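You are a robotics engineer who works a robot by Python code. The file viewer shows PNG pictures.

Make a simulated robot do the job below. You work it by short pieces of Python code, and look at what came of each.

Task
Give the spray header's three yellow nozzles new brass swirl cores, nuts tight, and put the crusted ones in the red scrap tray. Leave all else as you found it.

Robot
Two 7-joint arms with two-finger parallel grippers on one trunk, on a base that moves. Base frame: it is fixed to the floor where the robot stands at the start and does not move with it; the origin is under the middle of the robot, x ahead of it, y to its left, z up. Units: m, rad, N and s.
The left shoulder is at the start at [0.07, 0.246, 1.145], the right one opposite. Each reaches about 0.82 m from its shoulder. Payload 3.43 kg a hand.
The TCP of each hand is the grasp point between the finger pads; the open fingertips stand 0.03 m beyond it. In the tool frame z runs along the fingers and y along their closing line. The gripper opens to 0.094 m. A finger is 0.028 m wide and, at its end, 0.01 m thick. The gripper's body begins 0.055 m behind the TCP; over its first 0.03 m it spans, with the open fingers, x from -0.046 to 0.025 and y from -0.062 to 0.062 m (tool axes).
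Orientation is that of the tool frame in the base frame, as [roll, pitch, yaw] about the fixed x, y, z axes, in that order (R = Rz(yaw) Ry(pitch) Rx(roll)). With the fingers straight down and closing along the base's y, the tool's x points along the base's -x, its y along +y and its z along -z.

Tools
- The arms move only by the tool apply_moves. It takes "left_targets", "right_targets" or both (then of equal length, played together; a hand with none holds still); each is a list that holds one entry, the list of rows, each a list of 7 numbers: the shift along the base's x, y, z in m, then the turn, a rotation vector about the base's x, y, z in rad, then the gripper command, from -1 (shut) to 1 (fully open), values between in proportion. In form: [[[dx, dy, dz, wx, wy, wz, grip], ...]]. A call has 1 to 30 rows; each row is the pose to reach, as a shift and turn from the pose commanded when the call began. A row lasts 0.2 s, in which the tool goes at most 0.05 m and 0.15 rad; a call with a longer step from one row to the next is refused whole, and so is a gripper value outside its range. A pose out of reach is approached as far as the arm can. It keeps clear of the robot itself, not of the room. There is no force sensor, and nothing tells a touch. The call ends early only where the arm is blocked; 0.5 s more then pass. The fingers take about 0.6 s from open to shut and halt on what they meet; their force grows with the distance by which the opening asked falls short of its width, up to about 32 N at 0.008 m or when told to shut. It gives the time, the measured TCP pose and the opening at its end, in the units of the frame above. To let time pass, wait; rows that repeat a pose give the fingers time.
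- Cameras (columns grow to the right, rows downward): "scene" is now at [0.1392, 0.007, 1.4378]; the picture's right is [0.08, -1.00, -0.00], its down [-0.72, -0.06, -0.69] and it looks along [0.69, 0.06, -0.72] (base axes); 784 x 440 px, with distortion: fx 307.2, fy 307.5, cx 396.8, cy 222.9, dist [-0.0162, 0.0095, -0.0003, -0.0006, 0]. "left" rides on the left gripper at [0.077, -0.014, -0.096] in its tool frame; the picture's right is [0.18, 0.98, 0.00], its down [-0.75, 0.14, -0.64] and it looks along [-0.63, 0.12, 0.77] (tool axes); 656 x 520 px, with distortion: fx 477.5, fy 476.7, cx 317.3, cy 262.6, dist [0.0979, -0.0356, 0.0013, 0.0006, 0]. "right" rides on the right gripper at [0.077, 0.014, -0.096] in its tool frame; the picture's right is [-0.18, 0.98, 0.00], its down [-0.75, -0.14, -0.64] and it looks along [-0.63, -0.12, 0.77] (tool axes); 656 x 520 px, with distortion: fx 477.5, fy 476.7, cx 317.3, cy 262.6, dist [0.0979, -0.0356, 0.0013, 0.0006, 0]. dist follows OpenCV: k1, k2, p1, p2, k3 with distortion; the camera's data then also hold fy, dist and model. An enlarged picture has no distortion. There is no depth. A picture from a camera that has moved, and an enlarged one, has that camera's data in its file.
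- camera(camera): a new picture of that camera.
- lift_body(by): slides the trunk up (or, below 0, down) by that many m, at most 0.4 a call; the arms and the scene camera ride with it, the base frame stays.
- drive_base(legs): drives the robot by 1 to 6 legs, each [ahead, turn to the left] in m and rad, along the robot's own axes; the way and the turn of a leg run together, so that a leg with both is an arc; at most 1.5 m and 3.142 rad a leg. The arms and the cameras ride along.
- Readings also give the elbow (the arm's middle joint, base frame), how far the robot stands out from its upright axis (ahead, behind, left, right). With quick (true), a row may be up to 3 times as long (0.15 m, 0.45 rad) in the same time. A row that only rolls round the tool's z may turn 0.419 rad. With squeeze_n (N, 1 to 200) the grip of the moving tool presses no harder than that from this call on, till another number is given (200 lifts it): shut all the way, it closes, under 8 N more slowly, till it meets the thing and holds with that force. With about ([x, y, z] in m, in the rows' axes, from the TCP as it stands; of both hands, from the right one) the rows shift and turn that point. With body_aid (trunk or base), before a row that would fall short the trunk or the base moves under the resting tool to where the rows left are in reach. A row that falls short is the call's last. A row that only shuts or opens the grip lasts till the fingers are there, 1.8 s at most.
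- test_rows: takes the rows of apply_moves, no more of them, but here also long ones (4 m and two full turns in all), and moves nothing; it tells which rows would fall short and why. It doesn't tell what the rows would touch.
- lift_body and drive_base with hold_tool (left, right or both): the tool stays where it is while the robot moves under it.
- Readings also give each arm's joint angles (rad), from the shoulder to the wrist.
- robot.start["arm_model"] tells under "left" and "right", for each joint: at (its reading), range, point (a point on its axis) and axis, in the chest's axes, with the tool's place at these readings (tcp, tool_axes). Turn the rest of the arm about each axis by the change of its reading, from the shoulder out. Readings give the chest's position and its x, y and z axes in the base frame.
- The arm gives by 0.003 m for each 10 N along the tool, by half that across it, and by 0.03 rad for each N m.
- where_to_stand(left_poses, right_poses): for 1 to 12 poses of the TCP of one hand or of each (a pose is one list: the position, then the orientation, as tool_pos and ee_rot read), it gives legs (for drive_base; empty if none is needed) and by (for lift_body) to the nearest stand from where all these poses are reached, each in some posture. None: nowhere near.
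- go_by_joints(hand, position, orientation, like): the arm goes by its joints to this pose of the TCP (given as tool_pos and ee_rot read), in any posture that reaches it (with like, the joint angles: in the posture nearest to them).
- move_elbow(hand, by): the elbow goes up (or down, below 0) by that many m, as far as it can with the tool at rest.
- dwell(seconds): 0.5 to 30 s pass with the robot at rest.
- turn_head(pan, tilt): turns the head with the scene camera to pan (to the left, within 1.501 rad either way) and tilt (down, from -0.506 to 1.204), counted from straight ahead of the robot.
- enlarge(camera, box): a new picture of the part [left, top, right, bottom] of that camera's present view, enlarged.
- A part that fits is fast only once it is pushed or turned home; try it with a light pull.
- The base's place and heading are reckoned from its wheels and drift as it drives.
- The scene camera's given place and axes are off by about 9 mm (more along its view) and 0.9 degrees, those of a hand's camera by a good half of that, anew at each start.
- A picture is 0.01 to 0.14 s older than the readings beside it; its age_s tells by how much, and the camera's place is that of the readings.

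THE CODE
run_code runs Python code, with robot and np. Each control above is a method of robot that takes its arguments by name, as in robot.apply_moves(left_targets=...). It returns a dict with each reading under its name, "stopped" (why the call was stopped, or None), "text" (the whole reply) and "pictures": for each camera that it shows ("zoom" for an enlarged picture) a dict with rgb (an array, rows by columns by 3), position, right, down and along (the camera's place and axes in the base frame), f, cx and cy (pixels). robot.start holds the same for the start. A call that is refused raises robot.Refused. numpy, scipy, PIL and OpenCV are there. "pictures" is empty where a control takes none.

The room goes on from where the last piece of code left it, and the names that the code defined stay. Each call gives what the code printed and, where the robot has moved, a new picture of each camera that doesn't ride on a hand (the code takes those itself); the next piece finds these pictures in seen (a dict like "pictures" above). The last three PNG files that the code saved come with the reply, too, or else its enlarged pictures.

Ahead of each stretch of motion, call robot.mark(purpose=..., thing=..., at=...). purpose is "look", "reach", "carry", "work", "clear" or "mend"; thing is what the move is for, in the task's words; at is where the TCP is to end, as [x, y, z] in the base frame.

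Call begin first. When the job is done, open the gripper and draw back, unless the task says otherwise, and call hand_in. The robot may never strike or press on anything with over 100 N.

Request:
begin()

```text
The code runs in /workdir/runs/start0.
time: 0.0
left_tool_pos: [0.5911, 0.1399, 1.1507]
left_ee_rot: [3.141, 0.0, 3.141]
left_gripper_width: 0.0941
left_joint angles: [2.498, -0.056, 0.257, 1.073, 0.415, -1.719, 0.78]
left_elbow: [0.2656, 0.2226, 1.358]
right_tool_pos: [0.5019, -0.3033, 1.1261]
right_ee_rot: [-3.141, -0.001, 3.141]
right_gripper_width: 0.094
right_joint angles: [2.833, -0.023, -0.176, 1.651, 0.482, -1.41, 0.211]
right_elbow: [0.1884, -0.2466, 1.4123]
trunk travel left (down, up): [-0.725, 0.115]
robot x, y, heading: [0.0013, 0.0025, -0.002]
stands out: [0.652, 0.272, 0.309, 0.366]
chest position: [0.001, -0.0003, 1.1457]
chest axes: [[1.0, 0.0, -0.0002], [0.0, 1.0, 0.0], [0.0002, 0.0, 1.0]]
head pan, tilt: [0.079, 0.803]
at 0 s; pictures: scene
```

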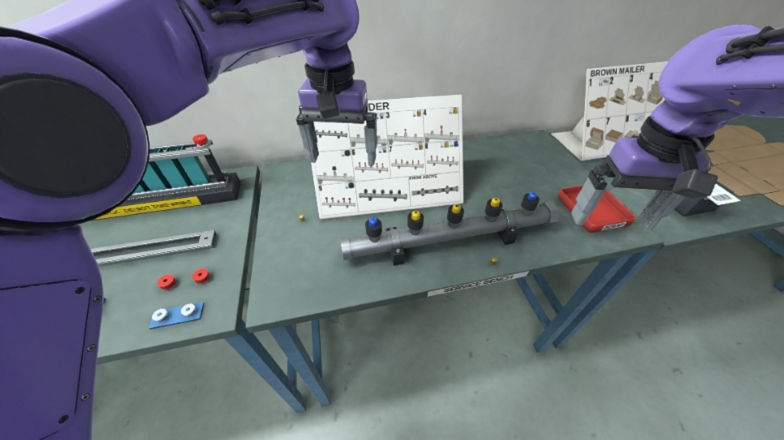

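```python
print(robot.start.keys())
print(robot.start['arm_model'])
from PIL import Image
def sv(p,name):
    Image.fromarray(p['rgb']).save(name)
r=robot.enlarge(camera='scene',box=[300,85,480,225]); print(r['text']); sv(r['pictures']['zoom'],'a.png')
r=robot.enlarge(camera='scene',box=[330,175,570,285]); sv(r['pictures']['zoom'],'b.png')
r=robot.camera(camera='left'); sv(r['pictures']['left'],'c.png')
```

```text
dict_keys(['stopped', 'text', 'time', 'left_tool_pos', 'left_ee_rot', 'left_gripper_width', 'left_joint angles', 'left_elbow', 'right_tool_pos', 'right_ee_rot', 'right_gripper_width', 'right_joint angles', 'right_elbow', 'trunk travel left (down, up)', 'robot x, y, heading', 'stands out', 'chest position', 'chest axes', 'head pan, tilt', 'pictures', 'arm_model'])
{'left': {'at': [2.49757, -0.0562, 0.25569, 1.0732, 0.41609, -1.7188, 0.77981], 'range': [[-1.15192, 2.96706], [-0.40143, 2.56563], [-2.56563, 2.56563], [0.03491, 2.51327], [-2.86234, 2.86234], [-2.86234, 2.86234], [-3.00197, 3.00197]], 'point': [[0.0698, 0.1771, 0.0001], [0.0698, 0.2463, 0.0001], [0.1219, 0.2415, 0.0694], [0.2661, 0.2226, 0.2137], [0.3734, 0.1981, 0.228], [0.5914, 0.1415, 0.1964], [0.5915, 0.1415, 0.1414]], 'axis': [[0.0, -1.0, 0.0], [-0.7998, 0.0, 0.6003], [-0.5993, 0.0562, -0.7985], [0.2349, 0.966, -0.1084], [-0.9585, 0.2487, 0.1392], [-0.609, -0.6157, 0.5], [-0.0004, 0.0001, 1.0]], 'slides': [False, False, False, False, False, False, False], 'tcp': [0.5915, 0.1415, 0.0064], 'tool_axes': [[-1.0, -0.0001, -0.0004], [-0.0001, 1.0, -0.0001], [0.0004, -0.0001, -1.0]]}, 'right': {'at': [2.83337, -0.02234, -0.17628, 1.65021, 0.48241, -1.40988, 0.21066], 'range': [[-1.15192, 2.96706], [-0.40143, 2.56563], [-2.56563, 2.56563], [0.03491, 2.51327], [-2.86234, 2.86234], [-2.86234, 2.86234],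 [-3.00197, 3.00197]], 'point': [[0.0698, -0.177, 0.0001], [0.0698, -0.2462, 0.0001], [0.0961, -0.2443, 0.0828], [0.1854, -0.2449, 0.2672], [0.2943, -0.2636, 0.2551], [0.5018, -0.3038, 0.1711], [0.5018, -0.3038, 0.1161]], 'axis': [[0.0, -1.0, 0.0], [0.9529, 0.0, -0.3031], [0.3031, 0.0225, 0.9527], [0.1605, 0.9842, -0.0743], [0.9123, -0.1766, -0.3694], [0.1819, -0.8468, -0.4999], [0.001, -0.0001, -1.0]], 'slides': [False, False, False, False, False, False, False], 'tcp': [0.502, -0.3038, -0.0189], 'tool_axes': [[-1.0, -0.0003, -0.001], [-0.0003, 1.0, -0.0001], [0.001, -0.0001, -1.0]]}}
3.16 times; it has an f, cx and cy of its own
at 0 s; pictures: a.png, b.png, c.png
```

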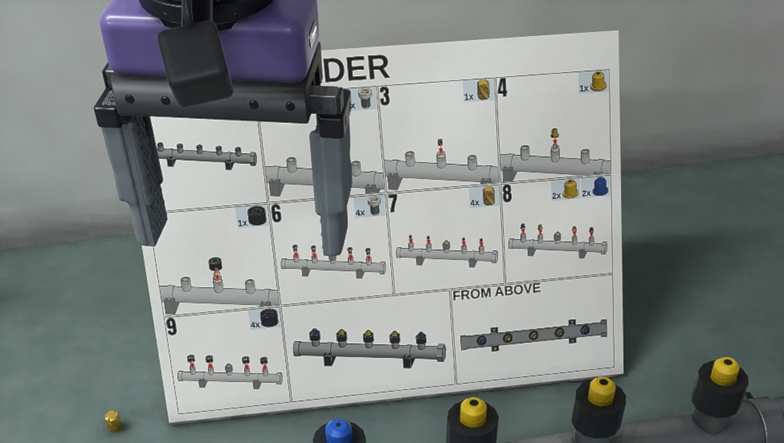

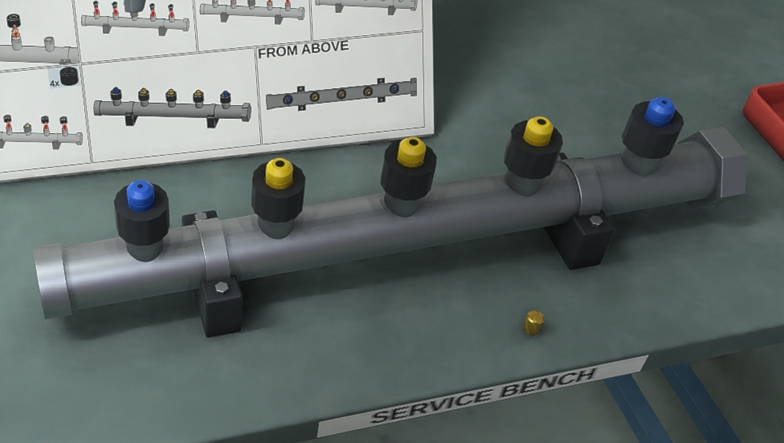

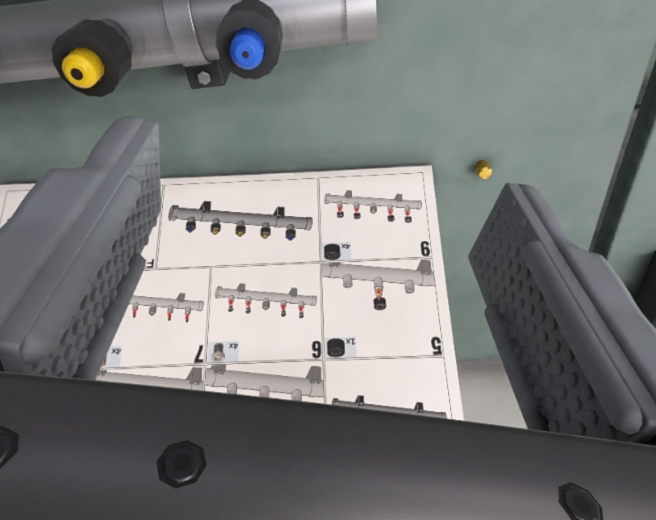

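```python
r=robot.enlarge(camera='scene',box=[355,100,470,165]); sv(r['pictures']['zoom'],'a.png')
r=robot.enlarge(camera='scene',box=[520,130,760,265]); sv(r['pictures']['zoom'],'b.png')
r=robot.camera(camera='right'); sv(r['pictures']['right'],'c.png')
print({k:v for k,v in r['pictures']['right'].items() if k!='rgb'})
```

```text
{'position': array([ 0.425 , -0.2901,  1.2217]), 'right': array([ 1.843e-01,  9.829e-01, -3.000e-04]), 'down': array([ 0.7536, -0.141 ,  0.6421]), 'along': array([ 0.631 , -0.1186, -0.7666]), 'f': 477.5, 'cx': 317.3, 'cy': 262.6, 'fy': 476.7, 'dist': array([ 0.0979, -0.0356,  0.0013,  0.0006,  0.    ]), 'model': 'radial', 'age_s': 0.038}
at 0 s; pictures: a.png, b.png, c.png
```

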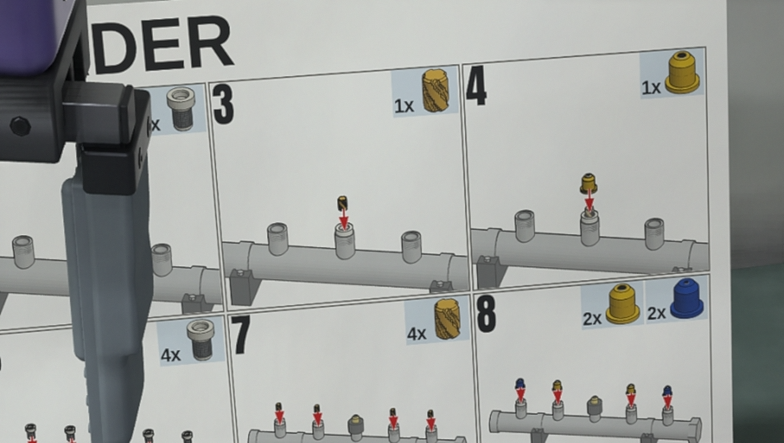

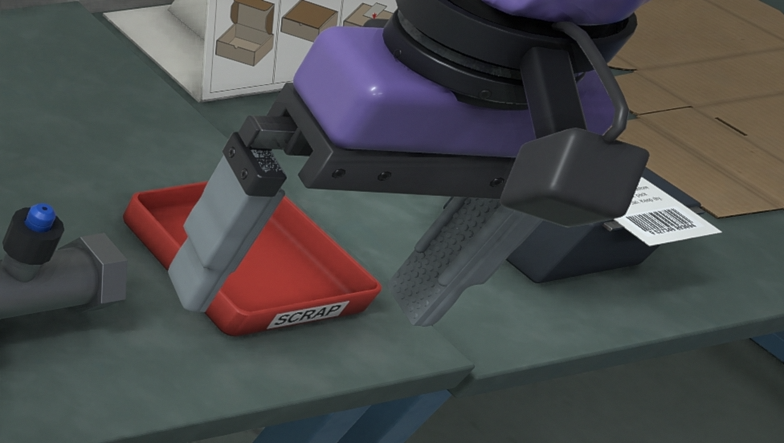

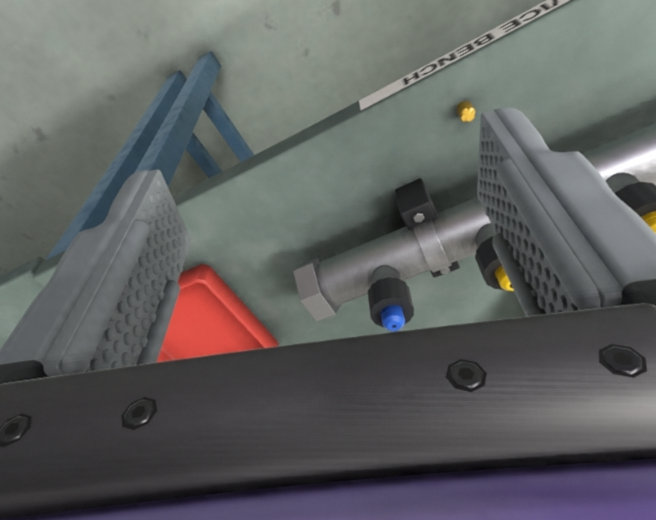

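```python
import cv2
from scipy.spatial.transform import Rotation as Rot
def ray(p,u,v):
    f=p['f']; fy=p.get('fy',f)
    K=np.array([[f,0,p['cx']],[0,fy,p['cy']],[0,0,1.]])
    d=np.array(p.get('dist',np.zeros(5)),float) if p.get('dist',None) is not None else np.zeros(5)
    xy=cv2.undistortPoints(np.array([[[u,v]]],float),K,d)[0,0]
    w=np.array(p['right'])*xy[0]+np.array(p['down'])*xy[1]+np.array(p['along'])
    return np.array(p['position'],float),w/np.linalg.norm(w)
def proj(p,X):
    X=np.atleast_2d(np.array(X,float))-np.array(p['position'])
    c=np.stack([X@np.array(p['right']),X@np.array(p['down']),X@np.array(p['along'])],1)
    f=p['f']; fy=p.get('fy',f)
    K=np.array([[f,0,p['cx']],[0,fy,p['cy']],[0,0,1.]])
    d=np.array(p.get('dist',np.zeros(5)),float) if p.get('dist',None) is not None else np.zeros(5)
    return cv2.projectPoints(c,np.zeros(3),np.zeros(3),K,d)[0][:,0]
def tri(rays):
    A=np.zeros((3,3));b=np.zeros(3)
    for o,d in rays:
        M=np.eye(3)-np.outer(d,d);A+=M;b+=M@o
    X=np.linalg.solve(A,b)
    return X,[float(np.linalg.norm((np.eye(3)-np.outer(d,d))@(X-o))) for o,d in rays]
def onz(p,u,v,z):
    o,d=ray(p,u,v); return o+d*(z-o[2])/d[2]
np.set_printoptions(precision=4,suppress=True)
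S0=robot.camera(camera='scene')['pictures']['scene']
L0=robot.camera(camera='left')['pictures']['left']
R0=robot.camera(camera='right')['pictures']['right']
ZB=robot.enlarge(camera='scene',box=[330,175,570,285])['pictures']['zoom']
print({k:v for k,v in ZB.items() if k!='rgb'})
print('blueL',tri([ray(ZB,141,187),ray(L0,245.5,54.5)]))
print('y1',tri([ray(ZB,280,164),ray(L0,76.5,73.5)]))
print('blueR',tri([ray(ZB,662,104),ray(R0,394,324)]))
print('coreF',tri([ray(ZB,535,316),ray(R0,467,115)]))
print('coreL',tri([ray(S0,301.5,216),ray(L0,485,173)]))
sv(robot.enlarge(camera='scene',box=[230,150,400,330])['pictures']['zoom'],'a.png')
sv(robot.enlarge(camera='scene',box=[440,120,620,220])['pictures']['zoom'],'b.png')
sv(robot.enlarge(camera='scene',box=[60,130,300,360])['pictures']['zoom'],'c.png')
```

```text
{'position': array([0.1392, 0.007 , 1.4378]), 'right': array([ 0.0793, -0.9968, -0.0001]), 'down': array([-0.7177, -0.0571, -0.6941]), 'along': array([ 0.6919,  0.0551, -0.7199]), 'f': 999.0, 'cx': 217.3, 'cy': 198.4, 'age_s': 0.051}
blueL (array([0.6098, 0.0984, 0.9538]), [0.002072581106658944, 0.0020725811066589113])
y1 (array([0.6397, 0.0037, 0.9543]), [0.0007532730587359817, 0.0007532730587360424])
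blueR (array([ 0.7356, -0.2815,  0.944 ]), [0.0022853454183450928, 0.002285345418345446])
coreF (array([ 0.6132, -0.1966,  0.8327]), [0.0030561244937335084, 0.003056124493733446])
coreL (array([0.7016, 0.3111, 0.8594]), [0.0031592041600747665, 0.003159204160074827])
at 0 s; pictures: a.png, b.png, c.png
```

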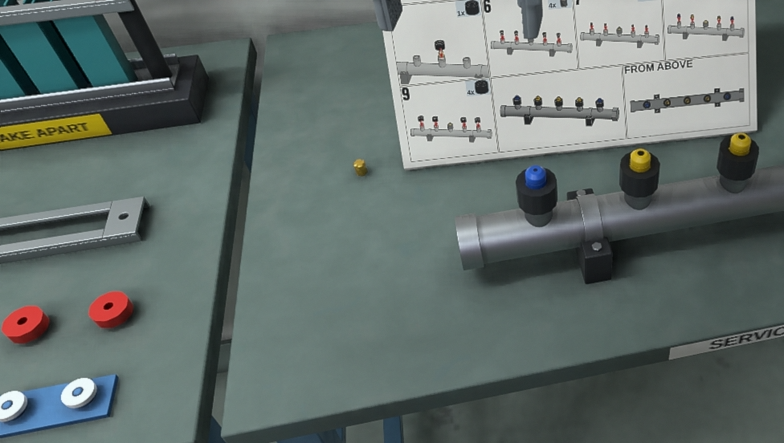

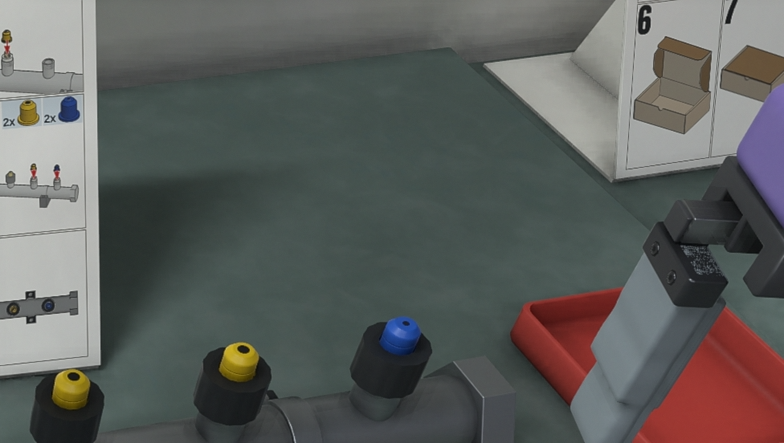

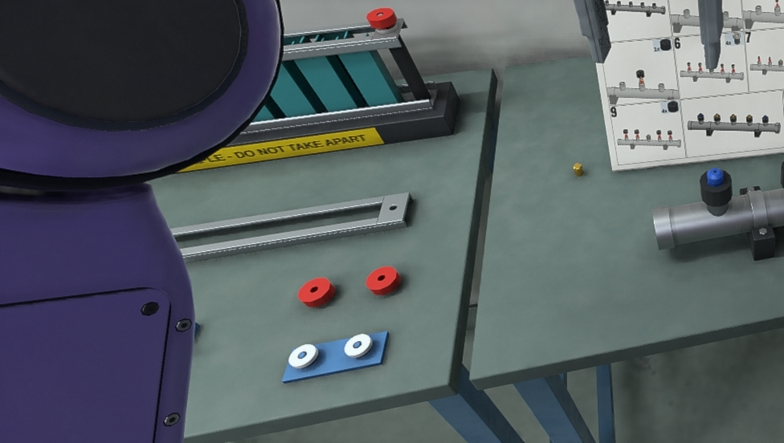

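```python
def zoom(cam,box,name=None):
    p=robot.enlarge(camera=cam,box=[int(b) for b in box])['pictures']['zoom']
    if name: sv(p,name)
    return p
ZL1=zoom('left',[30,0,300,110],'a.png')
ZL2=zoom('left',[440,130,530,210],'b.png')
ZS1=zoom('scene',[400,190,520,275],'c.png')
```

```text
at 0 s; pictures: a.png, b.png, c.png
```

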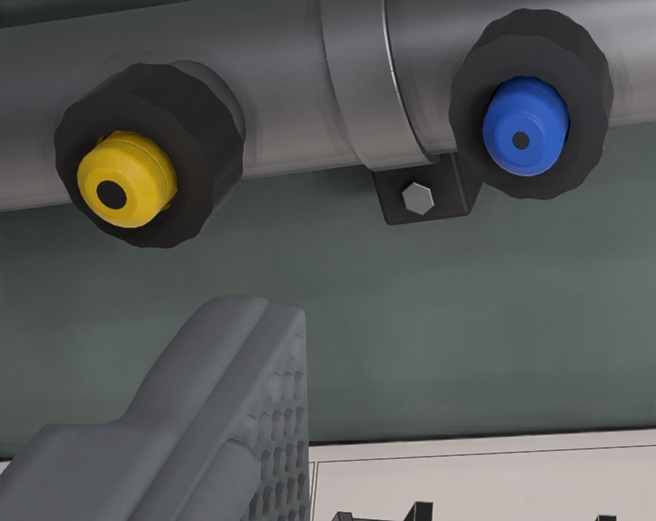

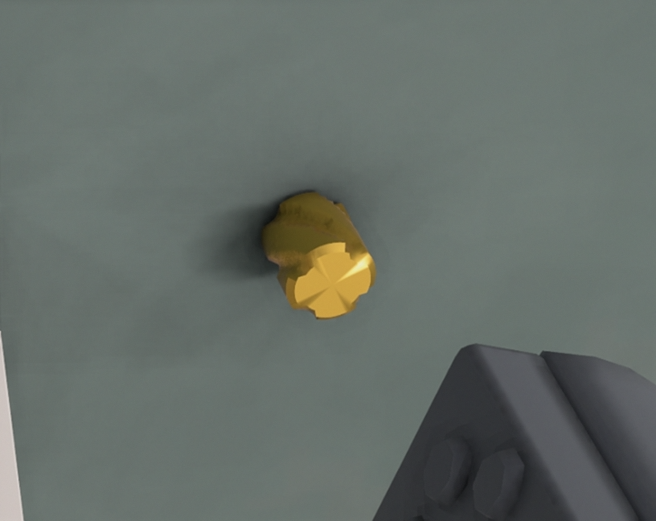

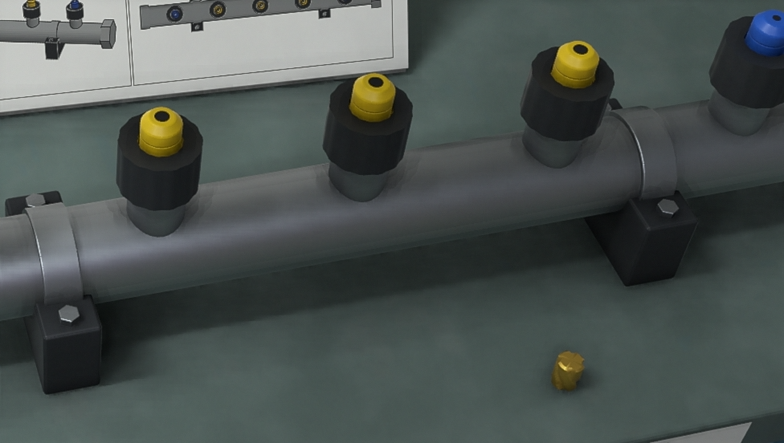

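```python
a=zoom('scene',[315,150,465,220],'a.png')
a=zoom('left',[90,160,460,420],'b.png')
a=zoom('right',[350,80,560,340],'c.png')
```

```text
at 0 s; pictures: a.png, b.png, c.png
```

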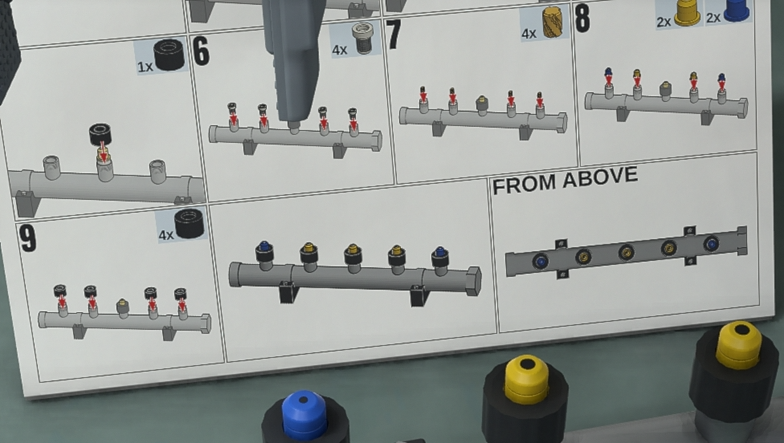

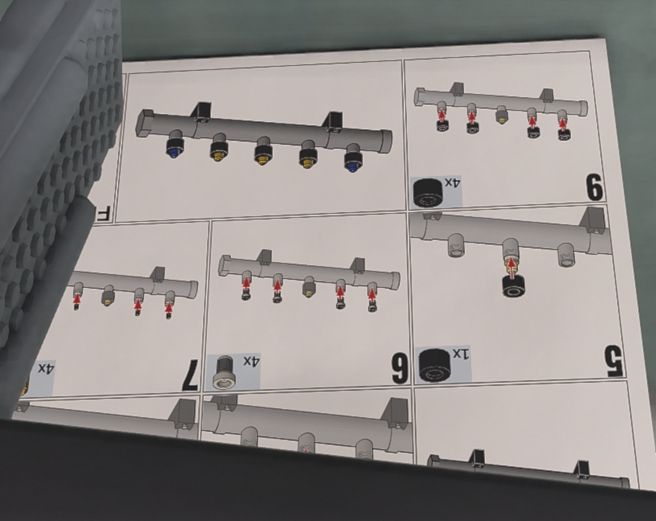

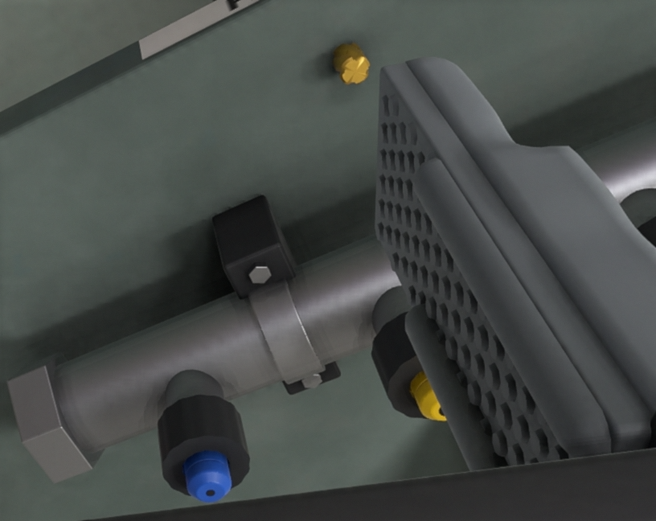

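```python
ZA=zoom('scene',[300,85,480,225])
print('card BL',tri([ray(ZA,169,423),ray(L0,432,166)]))
print('bolt back L',tri([ray(ZB,201,215),ray(L0,204,78)]))
print('bolt front R',tri([ray(ZB,597,221),ray(R0,419,218)]))
print('label R', tri([ray(ZB,648,356),ray(R0,359,102)]))
for z in (0.82,0.83,0.84):
    print(z)
    for n,(u,v) in dict(benchFL=(247,328),benchFR=(662,243),benchBL=(263,166),benchBR=(544,131),cardBL=(319,219),cardBR=(463,204),coreL=(301.5,219),coreF=(493,263),trayFL=(590,231),trayFR=(633,221),trayBL=(560,197)).items():
        print('  ',n,onz(S0,u,v,z))
```

```text
card BL (array([0.7122, 0.2682, 0.8416]), [0.003434232976182095, 0.0034342329761819263])
bolt back L (array([0.6571, 0.0627, 0.878 ]), [0.0022062475517931825, 0.002206247551793258])
bolt front R (array([ 0.6845, -0.2453,  0.867 ]), [0.001775944751958846, 0.0017759447519588474])
label R (array([ 0.5925, -0.2819,  0.8176]), [0.004973850072791511, 0.00497385007279145])
0.82
   benchFL [0.4014 0.3445 0.82  ]
   benchFR [ 0.7147 -0.6516  0.82  ]
   benchBL [0.9652 0.5304 0.82  ]
   benchBR [ 1.281  -0.4855  0.82  ]
   cardBL [0.7308 0.2749 0.82  ]
   cardBR [ 0.8263 -0.1357  0.82  ]
   coreL [0.7268 0.3244 0.82  ]
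   coreF [ 0.614  -0.1952  0.82  ]
   trayFL [ 0.7441 -0.4759  0.82  ]
   trayFR [ 0.7932 -0.6118  0.82  ]
   trayBL [ 0.8818 -0.4341  0.82  ]
0.83
   benchFL [0.3972 0.339  0.83  ]
   benchFR [ 0.7054 -0.641   0.83  ]
   benchBL [0.9518 0.5219 0.83  ]
   benchBR [ 1.2625 -0.4775  0.83  ]
   cardBL [0.7212 0.2706 0.83  ]
   cardBR [ 0.8151 -0.1334  0.83  ]
   coreL [0.7173 0.3193 0.83  ]
   coreF [ 0.6063 -0.1919  0.83  ]
   trayFL [ 0.7343 -0.4681  0.83  ]
   trayFR [ 0.7826 -0.6018  0.83  ]
   trayBL [ 0.8698 -0.427   0.83  ]
0.84
   benchFL [0.3929 0.3336 0.84  ]
   benchFR [ 0.6961 -0.6303  0.84  ]
   benchBL [0.9385 0.5134 0.84  ]
   benchBR [ 1.244  -0.4695  0.84  ]
   cardBL [0.7116 0.2663 0.84  ]
   cardBR [ 0.804  -0.1311  0.84  ]
   coreL [0.7078 0.3141 0.84  ]
   coreF [ 0.5986 -0.1886  0.84  ]
   trayFL [ 0.7245 -0.4603  0.84  ]
   trayFR [ 0.772  -0.5917  0.84  ]
   trayBL [ 0.8578 -0.4199  0.84  ]
at 0 s; pictures: 021_zoom.png
```

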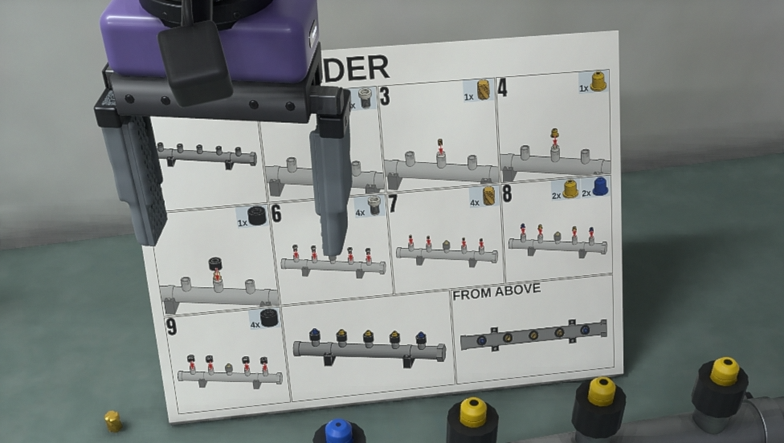

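```python
th=0.305
n_=np.array([np.cos(th),np.sin(th),0]);t_=np.array([-np.sin(th),np.cos(th),0])
o,d=ray(ZA,619,31)
for s in np.arange(0.70,0.92,0.03):
    X=o+d*s; print(round(s,2),X,'n,t',round(X@n_,3),round(X@t_,3), 'len',np.linalg.norm(X-np.array([0.8151,-0.1334,0.83])))
def P(n,t,z): return n*n_+t*t_+np.array([0,0,z])
ori=[np.pi,0,np.pi+th]
Lp=[list(P(0.612,t,0.945))+ori for t in(-0.188,-0.288,-0.388)]+[list(P(0.78,0.089,0.865))+ori]
Rp=[list(P(0.612,t,0.945))+ori for t in(-0.188,-0.288,-0.388)]+[list(P(0.52,-0.365,0.865))+ori,list(P(0.64,-0.73,0.88))+ori]
print(robot.where_to_stand(left_poses=Lp,right_poses=Rp)['text'])
```

```text
0.7 [ 0.7785 -0.077   1.1654] n,t 0.72 -0.307 len 0.34210253629224197
0.73 [ 0.8059 -0.0806  1.1538] n,t 0.745 -0.319 len 0.3281674481037233
0.76 [ 0.8333 -0.0842  1.1421] n,t 0.77 -0.331 len 0.31647053994366514
0.79 [ 0.8607 -0.0878  1.1304] n,t 0.795 -0.342 len 0.3072675240072728
0.82 [ 0.8881 -0.0914  1.1187] n,t 0.82 -0.354 len 0.3007873999470141
0.85 [ 0.9156 -0.095   1.1071] n,t 0.845 -0.366 len 0.2972083252942455
0.88 [ 0.943  -0.0985  1.0954] n,t 0.87 -0.377 len 0.29663532709631046
0.91 [ 0.9704 -0.1021  1.0837] n,t 0.895 -0.389 len 0.29908568327297136
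legs: [[0.0, -0.244], [0.3092, 0.0], [0.0, 0.244]]
by: 0.0
at 0 s; pictures: scene
```

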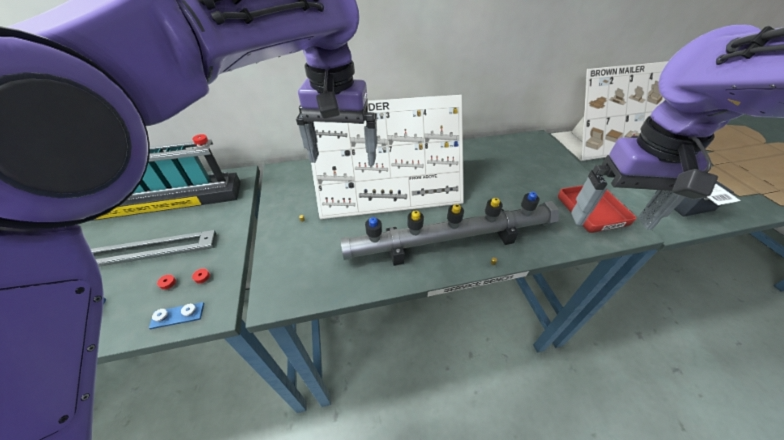

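```python
st=robot.start
def test(hand,pts,yaws=None):
    p0=np.array(st[hand+'_tool_pos'])
    rows=[list(np.array(p)-p0)+[0,0,0 if yaws is None else yaws[i],1] for i,p in enumerate(pts)]
    r=robot.test_rows(**{hand+'_targets':[rows]}); print(hand,r['text'])
for nb in (0.15,0.18):
    a=0.612-nb; tb=-0.27
    print(nb)
    test('left',[(a,-0.188-tb,1.05),(a,-0.188-tb,0.94),(a,-0.288-tb,0.94),(a,-0.388-tb,0.94),(a,-0.388-tb,1.05),(0.78-nb,0.089-tb,0.95),(0.78-nb,0.089-tb,0.86)])
    test('right',[(a,-0.388-tb,1.0),(a,-0.388-tb,0.94),(a,-0.288-tb,0.94),(0.52-nb,-0.365-tb,0.86),(0.64-nb,-0.73-tb,0.88),(0.70-nb,-0.33-tb,0.86),(a,-0.188-tb,0.94)])
```

```text
0.15
left every row is in reach
right every row is in reach
0.18
left every row is in reach
right every row is in reach
at 0 s; pictures: scene
```

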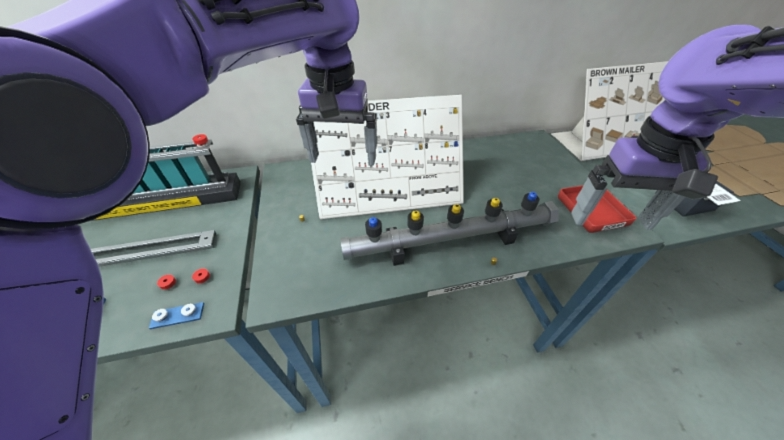

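```python
LOG=[]
last=robot.start
def Rof(r,h): return Rot.from_euler('xyz',r[h+'_ee_rot'])
cmd={h:dict(p=np.array(last[h+'_tool_pos'],float),R=Rof(last,h),g=1.0) for h in('left','right')}
def gw(w): return float(np.clip(w/0.094*2-1,-1,1))
def show(r,hands=('left','right')):
    print('t',r['time'],'stopped',r['stopped'])
    for h in hands:
        p=np.array(r[h+'_tool_pos']); e=(Rof(r,h)*cmd[h]['R'].inv()).as_rotvec()
        print(' ',h,p,'err mm',np.round((p-cmd[h]['p'])*1e3,1),'rot err',np.round(e,3),'w',r[h+'_gripper_width'],'q',r[h+'_joint angles'])
def ease(n):
    s=np.arange(1,n+1)/n
    return 0.5*s+0.5*(3*s**2-2*s**3)
# first piece: left hand in
robot.mark(purpose='reach',thing='nut of the first yellow nozzle',at=[0.62,0.03,1.12])
d=np.array([0.44,0.11,1.12])-cmd['left']['p']
rows=[list(d*s)+[0,0,0,1] for s in ease(5)]
r=robot.apply_moves(left_targets=[rows]); cmd['left']['p']+=d; show(r); print(r['pictures'].keys())
L1=robot.camera(camera='left')['pictures']['left']; sv(L1,'a.png'); L1r=r
B=P(0.16,-0.27,0); a=np.arctan2(B[1],B[0])
r=robot.drive_base(legs=[[0,float(a)],[float(np.hypot(B[0],B[1])),0],[0,float(th-a)]]); print(r['text']); last=r
sv(robot.camera(camera='left')['pictures']['left'],'b.png')
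sv(robot.camera(camera='right')['pictures']['right'],'c.png')
```

```text
t 1.7 stopped None
  left [0.4415 0.1108 1.1213] err mm [1.5 0.8 1.3] rot err [-0.    -0.002  0.   ] w 0.0941 q [2.96, -0.003, 0.382, 1.836, 0.305, -1.339, 0.784]
  right [ 0.5024 -0.3033  1.1258] err mm [ 0.5  0.  -0.3] rot err [0. 0. 0.] w 0.094 q [2.833, -0.023, -0.176, 1.649, 0.482, -1.41, 0.211]
dict_keys([])
time: 8.5
left_tool_pos: [0.6365, 0.0195, 1.1209]
left_ee_rot: [-3.139, 0.0, -2.854]
left_gripper_width: 0.0941
left_joint angles: [2.958, -0.002, 0.382, 1.833, 0.305, -1.342, 0.785]
left_elbow: [0.3226, 0.0541, 1.4246]
right_tool_pos: [0.8117, -0.3622, 1.1254]
right_ee_rot: [3.14, 0.001, -2.853]
right_gripper_width: 0.094
right_joint angles: [2.833, -0.023, -0.175, 1.651, 0.482, -1.41, 0.211]
right_elbow: [0.4921, -0.3934, 1.4089]
trunk travel left (down, up): [-0.725, 0.115]
robot x, y, heading: [0.247, -0.2098, 0.287]
stands out: [0.55, 0.272, 0.309, 0.366]
chest position: [0.2449, -0.2131, 1.1459]
chest axes: [[0.9589, 0.2837, -0.0001], [-0.2837, 0.9589, 0.0005], [0.0003, -0.0005, 1.0]]
head pan, tilt: [0.079, 0.803]
at 9 s; pictures: scene, a.png, b.png, c.png
```

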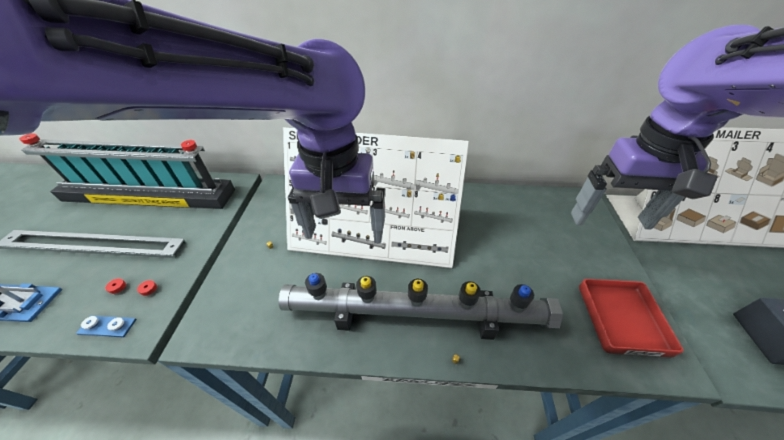

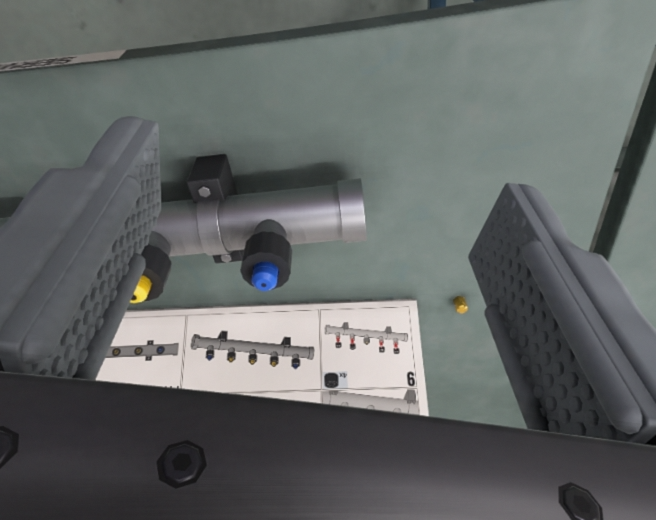

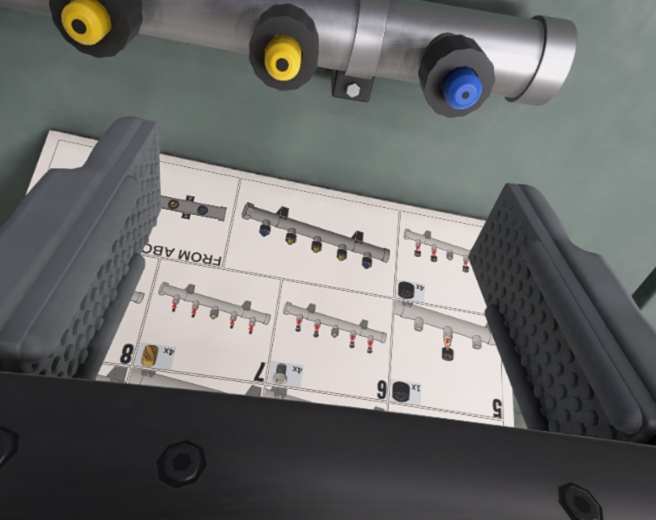

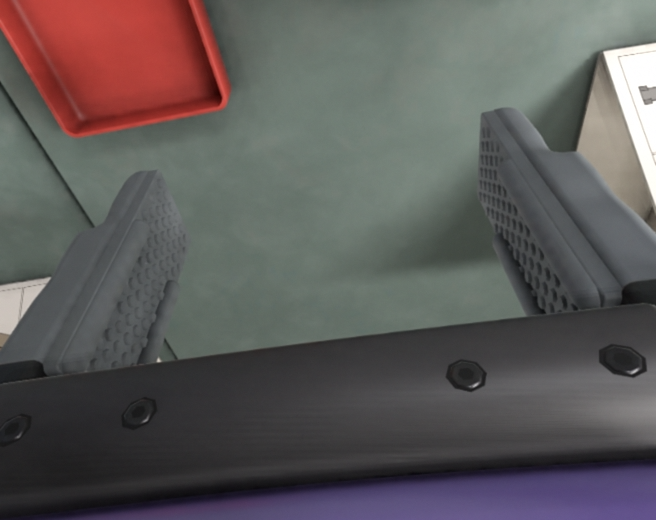

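```python
S1=robot.camera(camera='scene')['pictures']['scene']
L2=robot.camera(camera='left')['pictures']['left']
R2=robot.camera(camera='right')['pictures']['right']
Z1=zoom('scene',[400,240,600,380],'a.png')
Z2=zoom('scene',[230,220,430,360],'b.png')
Z3=zoom('scene',[0,190,250,370],'c.png')
```

```text
at 9 s; pictures: a.png, b.png, c.png
```

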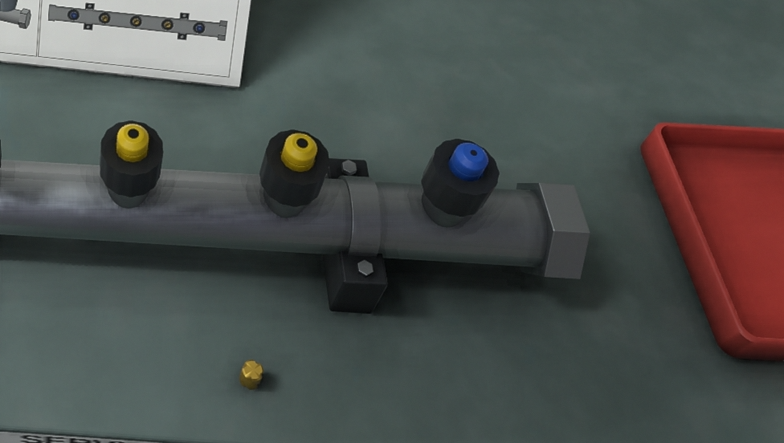

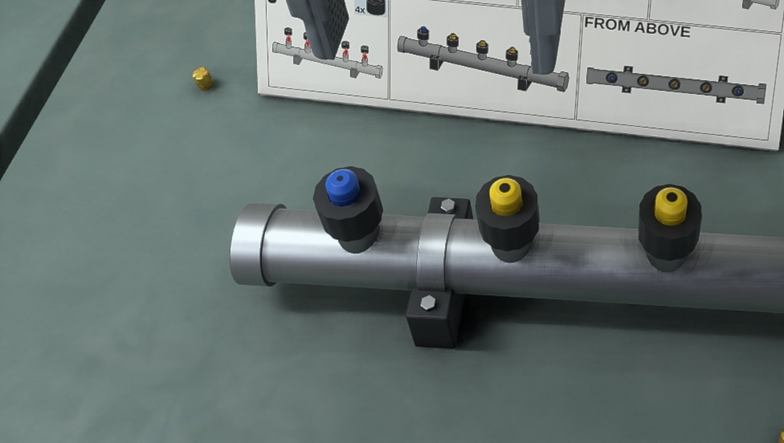

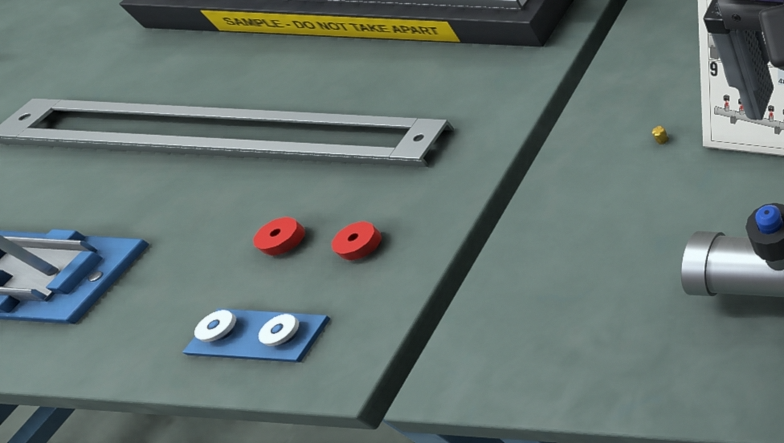

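```python
a=zoom('scene',[440,160,700,300],'a.png')
a=zoom('scene',[540,260,784,420],'b.png')
a=zoom('scene',[140,320,560,440],'c.png')
```

```text
at 9 s; pictures: a.png, b.png, c.png
```

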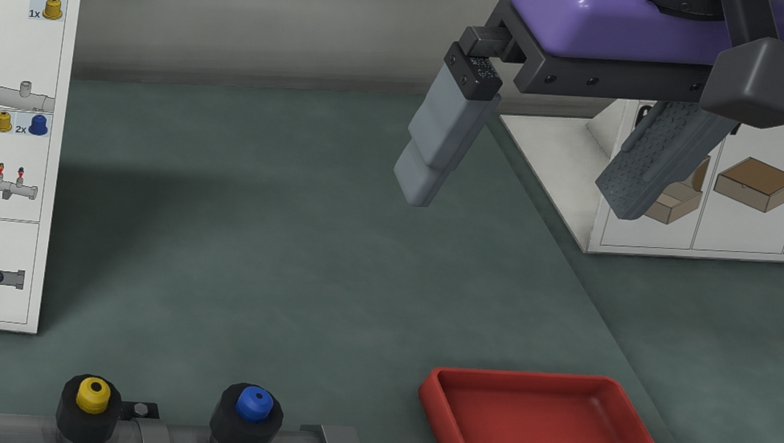

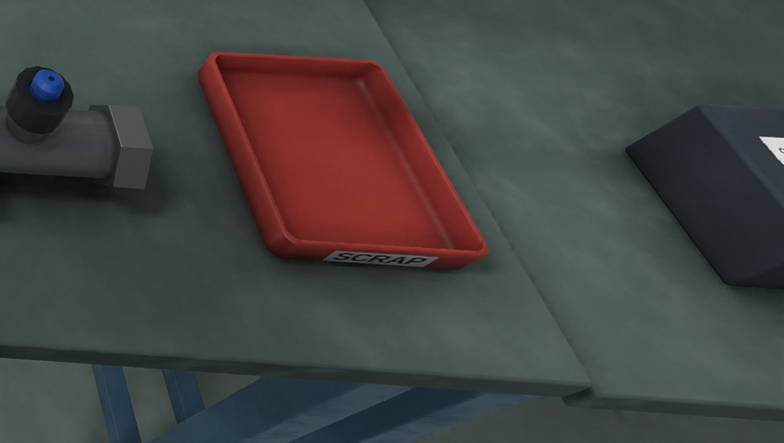

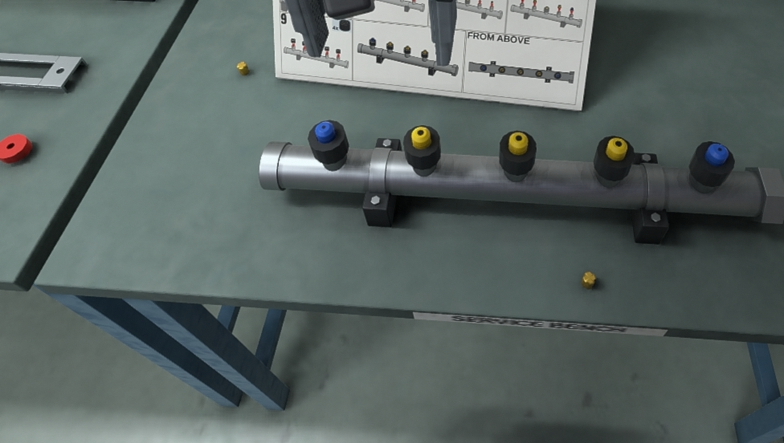

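```python
a=zoom('scene',[150,120,330,280],'a.png')
a=zoom('left',[0,0,330,200],'b.png')
a=zoom('right',[400,0,656,260],'c.png')
```

```text
at 9 s; pictures: a.png, b.png, c.png
```

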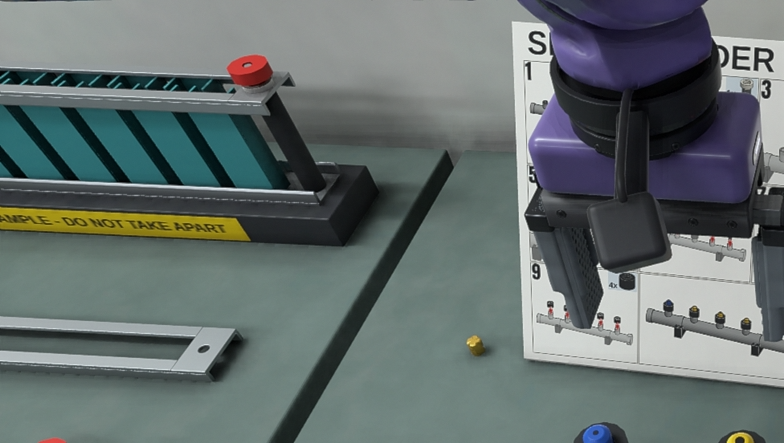

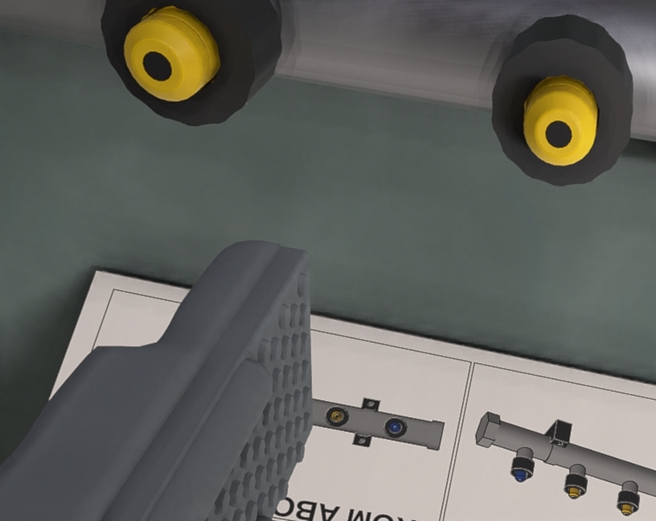

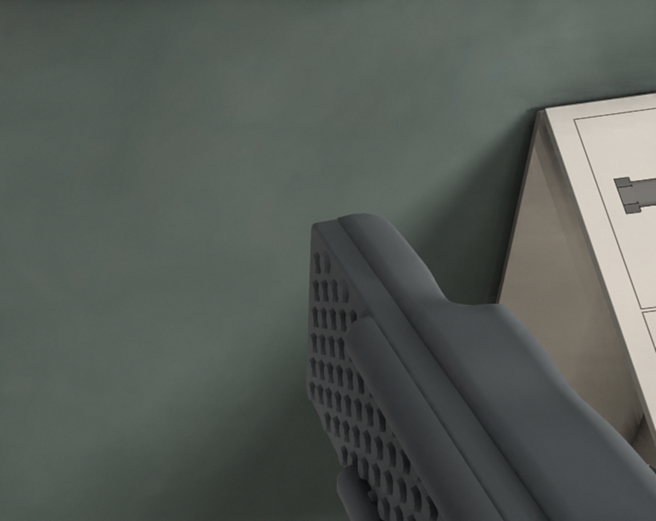

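```python
from scipy import ndimage as ndi
from scipy.optimize import least_squares
for h in('left','right'):
    cmd[h]['p']=np.array(last[h+'_tool_pos'],float); cmd[h]['R']=Rof(last,h)
SIZE={'scene':(784,440),'left':(656,520),'right':(656,520)}
def zoom_at(cam,u,v,k=6,name=None):
    W,H=SIZE[cam]; w=W/k; hh=H/k
    l=np.clip(u-w/2,0,W-w); t=np.clip(v-hh/2,0,H-hh)
    return zoom(cam,[l,t,l+w,t+hh],name)
def orifice(z,uv,col):
    im=z['rgb'].astype(float); R,G,Bc=im[...,0],im[...,1],im[...,2]
    s=((R+G)/2-Bc) if col=='y' else (Bc-R)
    m=s>55
    lab,n=ndi.label(m)
    if n==0: return None
    best=None
    for i in range(1,n+1):
        mi=lab==i
        if mi.sum()<200: continue
        holes=ndi.binary_fill_holes(mi)&~mi
        l2,n2=ndi.label(holes)
        for j in range(1,n2+1):
            hj=l2==j
            if hj.sum()<25: continue
            ring=ndi.binary_dilation(hj,iterations=5)&~ndi.binary_dilation(hj,iterations=3)
            thr=(np.median(s[ring])+np.median(s[ndi.binary_erosion(hj)] if ndi.binary_erosion(hj).any() else s[hj]))/2
            hk=ndi.binary_dilation(hj,iterations=3)&(s<thr)
            cy,cx=ndi.center_of_mass(hk); d=np.hypot(cx-uv[0],cy-uv[1])
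            if best is None or d<best[0]: best=(d,cx,cy,hk.sum())
    return best
def camR(p): return np.stack([p['right'],p['down'],p['along']],1)
def meta(p): return {k:v for k,v in p.items() if k!='rgb'}
OBS=[]  # (cam, shot id, name, meta, u, v)
def see_tip(cam,full,name,uv,shot,k=6,save=None):
    z=zoom_at(cam,uv[0],uv[1],k,save)
    o,d=ray(full,*uv); uz=proj(z,o+d*0.3)[0]
    b=orifice(z,uz,name[0])
    if b is None: print(name,'none'); return
    print(cam,name,np.round(b,1)); OBS.append((cam,shot,name,meta(z),b[1],b[2])); return z
for nme,uv in dict(bL=(314,278),y1=(366,281),y2=(418,284),y3=(472,286),bR=(526,292)).items(): see_tip('scene',S1,nme,uv,'s1')
for nme,uv,f in (('bL',(463,95),None),('y1',(282,65),'a.png'),('y2',(78,26),'b.png')): see_tip('left',L2,nme,uv,'l2',save=f)
for nme in('bL','y1','y2'):
    print(nme,tri([ray(o[3],o[4],o[5]) for o in OBS if o[2]==nme]))
```

```text
scene bL [  9.7 391.4 215.1  91. ]
scene y1 [  9.6 391.5 215.1 304. ]
scene y2 [  9.7 396.7 214.6 305. ]
scene y3 [  3.4 394.  220.5 309. ]
scene bR [ 21.7 395.2 202.2  98. ]
left bL [  15.   347.7  263.2 1459. ]
left y1 [   1.5  331.5  258.7 5049. ]
left y2 [   5.9  336.2  162.6 5992. ]
bL (array([0.6138, 0.0886, 0.9748]), [0.0028018726435864913, 0.0028018726435863964])
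y1 (array([0.6476, 0.0017, 0.9617]), [0.0024875446052378624, 0.002487544605237792])
y2 (array([ 0.6776, -0.0917,  0.9603]), [0.0015333176609451306, 0.001533317660945204])
at 9 s; pictures: a.png, b.png
```

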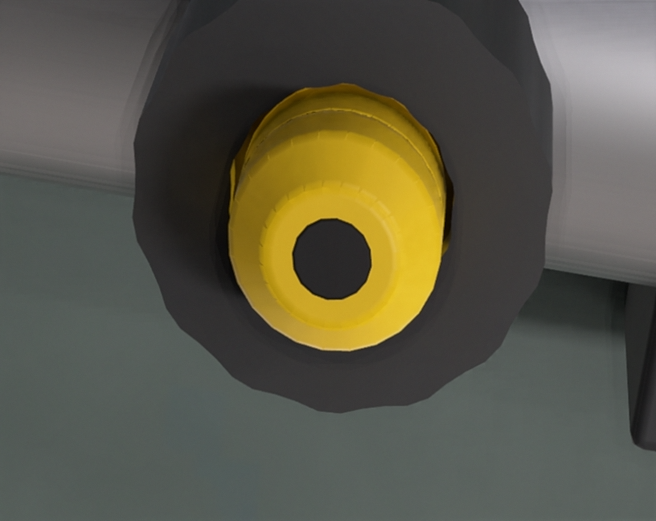

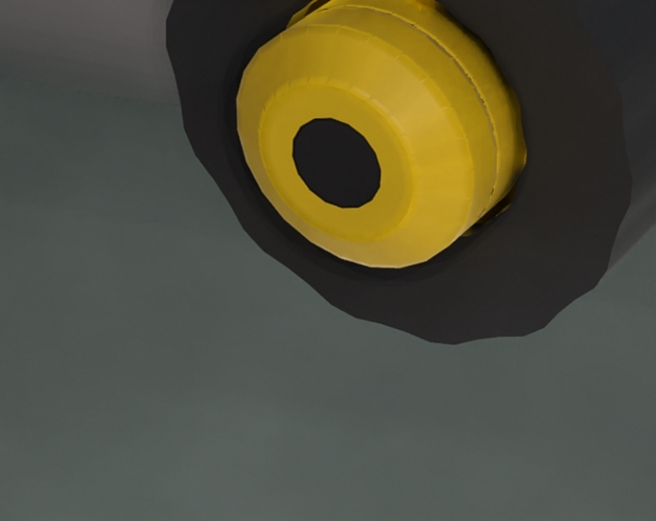

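```python
H0=0.2875
for h in('left','right'): cmd[h]['yaw']=0.0   # yaw relative to the robot's heading
def Rtool(yaw): return Rot.from_euler('z',H0+yaw)*Rot.from_euler('y',np.pi)
for h in('left','right'): cmd[h]['R']=Rtool(0)
HIST=[]
def seg(p0,y0,g0,p1,y1,g1,v=0.035,w=0.27,nmin=2):
    n=int(max(nmin,np.ceil(np.linalg.norm(p1-p0)/v),np.ceil(abs(y1-y0)/w)))
    return [(p0+(p1-p0)*s,y0+(y1-y0)*s,g0+(g1-g0)*s) for s in ease(n)]
def play(L=None,R=None,quiet=False,**kw):
    """L,R: lists of absolute (p,yaw,grip)"""
    global last
    tr={h:t for h,t in(('left',L),('right',R)) if t}
    n=max(len(t) for t in tr.values())
    for h in tr: tr[h]=list(tr[h])+[tr[h][-1]]*(n-len(tr[h]))
    nc=int(np.ceil(n/30)); cuts=np.linspace(0,n,nc+1).round().astype(int)
    for a,b in zip(cuts[:-1],cuts[1:]):
        args={}
        for h,t in tr.items():
            args[h+'_targets']=[[ [float(x) for x in (np.array(p)-cmd[h]['p'])]+[0.,0.,float(y-cmd[h]['yaw']),float(g)] for p,y,g in t[a:b]]]
        r=robot.apply_moves(**args,**kw); last=r
        for h,t in tr.items():
            p,y,g=t[b-1]; cmd[h].update(p=np.array(p,float),yaw=float(y),g=float(g),R=Rtool(y))
        HIST.append(({h:dict(cmd[h]) for h in cmd},{k:v for k,v in r.items() if k!='pictures'}))
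        if r['stopped']:
            print('STOPPED',r['text']); break
    if not quiet: show(r,list(tr))
    return r
def to(h,p=None,yaw=None,g=None,frm=None,**k):
    p0,y0,g0=frm if frm is not None else (cmd[h]['p'],cmd[h]['yaw'],cmd[h]['g'])
    return seg(np.array(p0,float),y0,g0,np.array(p0 if p is None else p,float),y0 if yaw is None else yaw,g0 if g is None else g,**k)
y1=np.array([0.646,0.002,0.957])
robot.mark(purpose='reach',thing='nut of the first yellow nozzle',at=[0.646,0.002,0.95])
T=to('left',[0.642,0.008,1.07],-1.7)
print(robot.test_rows(left_targets=[[[0.005,-0.011,-0.05,0,0,-1.7,1],[0.009,-0.017,-0.11,0,0,-3.4,1],[0.009,-0.017,-0.17,0,0,-3.4,1],[0.009,-0.017,-0.17,0,0,-1.7,1],[0.009,-0.017,-0.17,0,0,0,1],[0.009,-0.017,-0.17,0,0,2.0,1]]])['text'])
try:
    r=play(L=T)
except robot.Refused as e:
    print('refused',e)
    r=play(L=to('left',[0.642,0.008,1.07],-1.7,w=0.118))
L3=robot.camera(camera='left')['pictures']['left']; sv(L3,'a.png')
```

```text
every row is in reach
refused row 1 steps farther than a row can; nothing moved
t 12.2 stopped None
  left [0.6414 0.0078 1.0693] err mm [-0.6 -0.2 -0.7] rot err [ 0.001  0.001 -0.005] w 0.0941 q [2.641, 0.335, 0.705, 1.878, -0.246, -1.342, -0.475]
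at 12 s; pictures: scene, a.png
```

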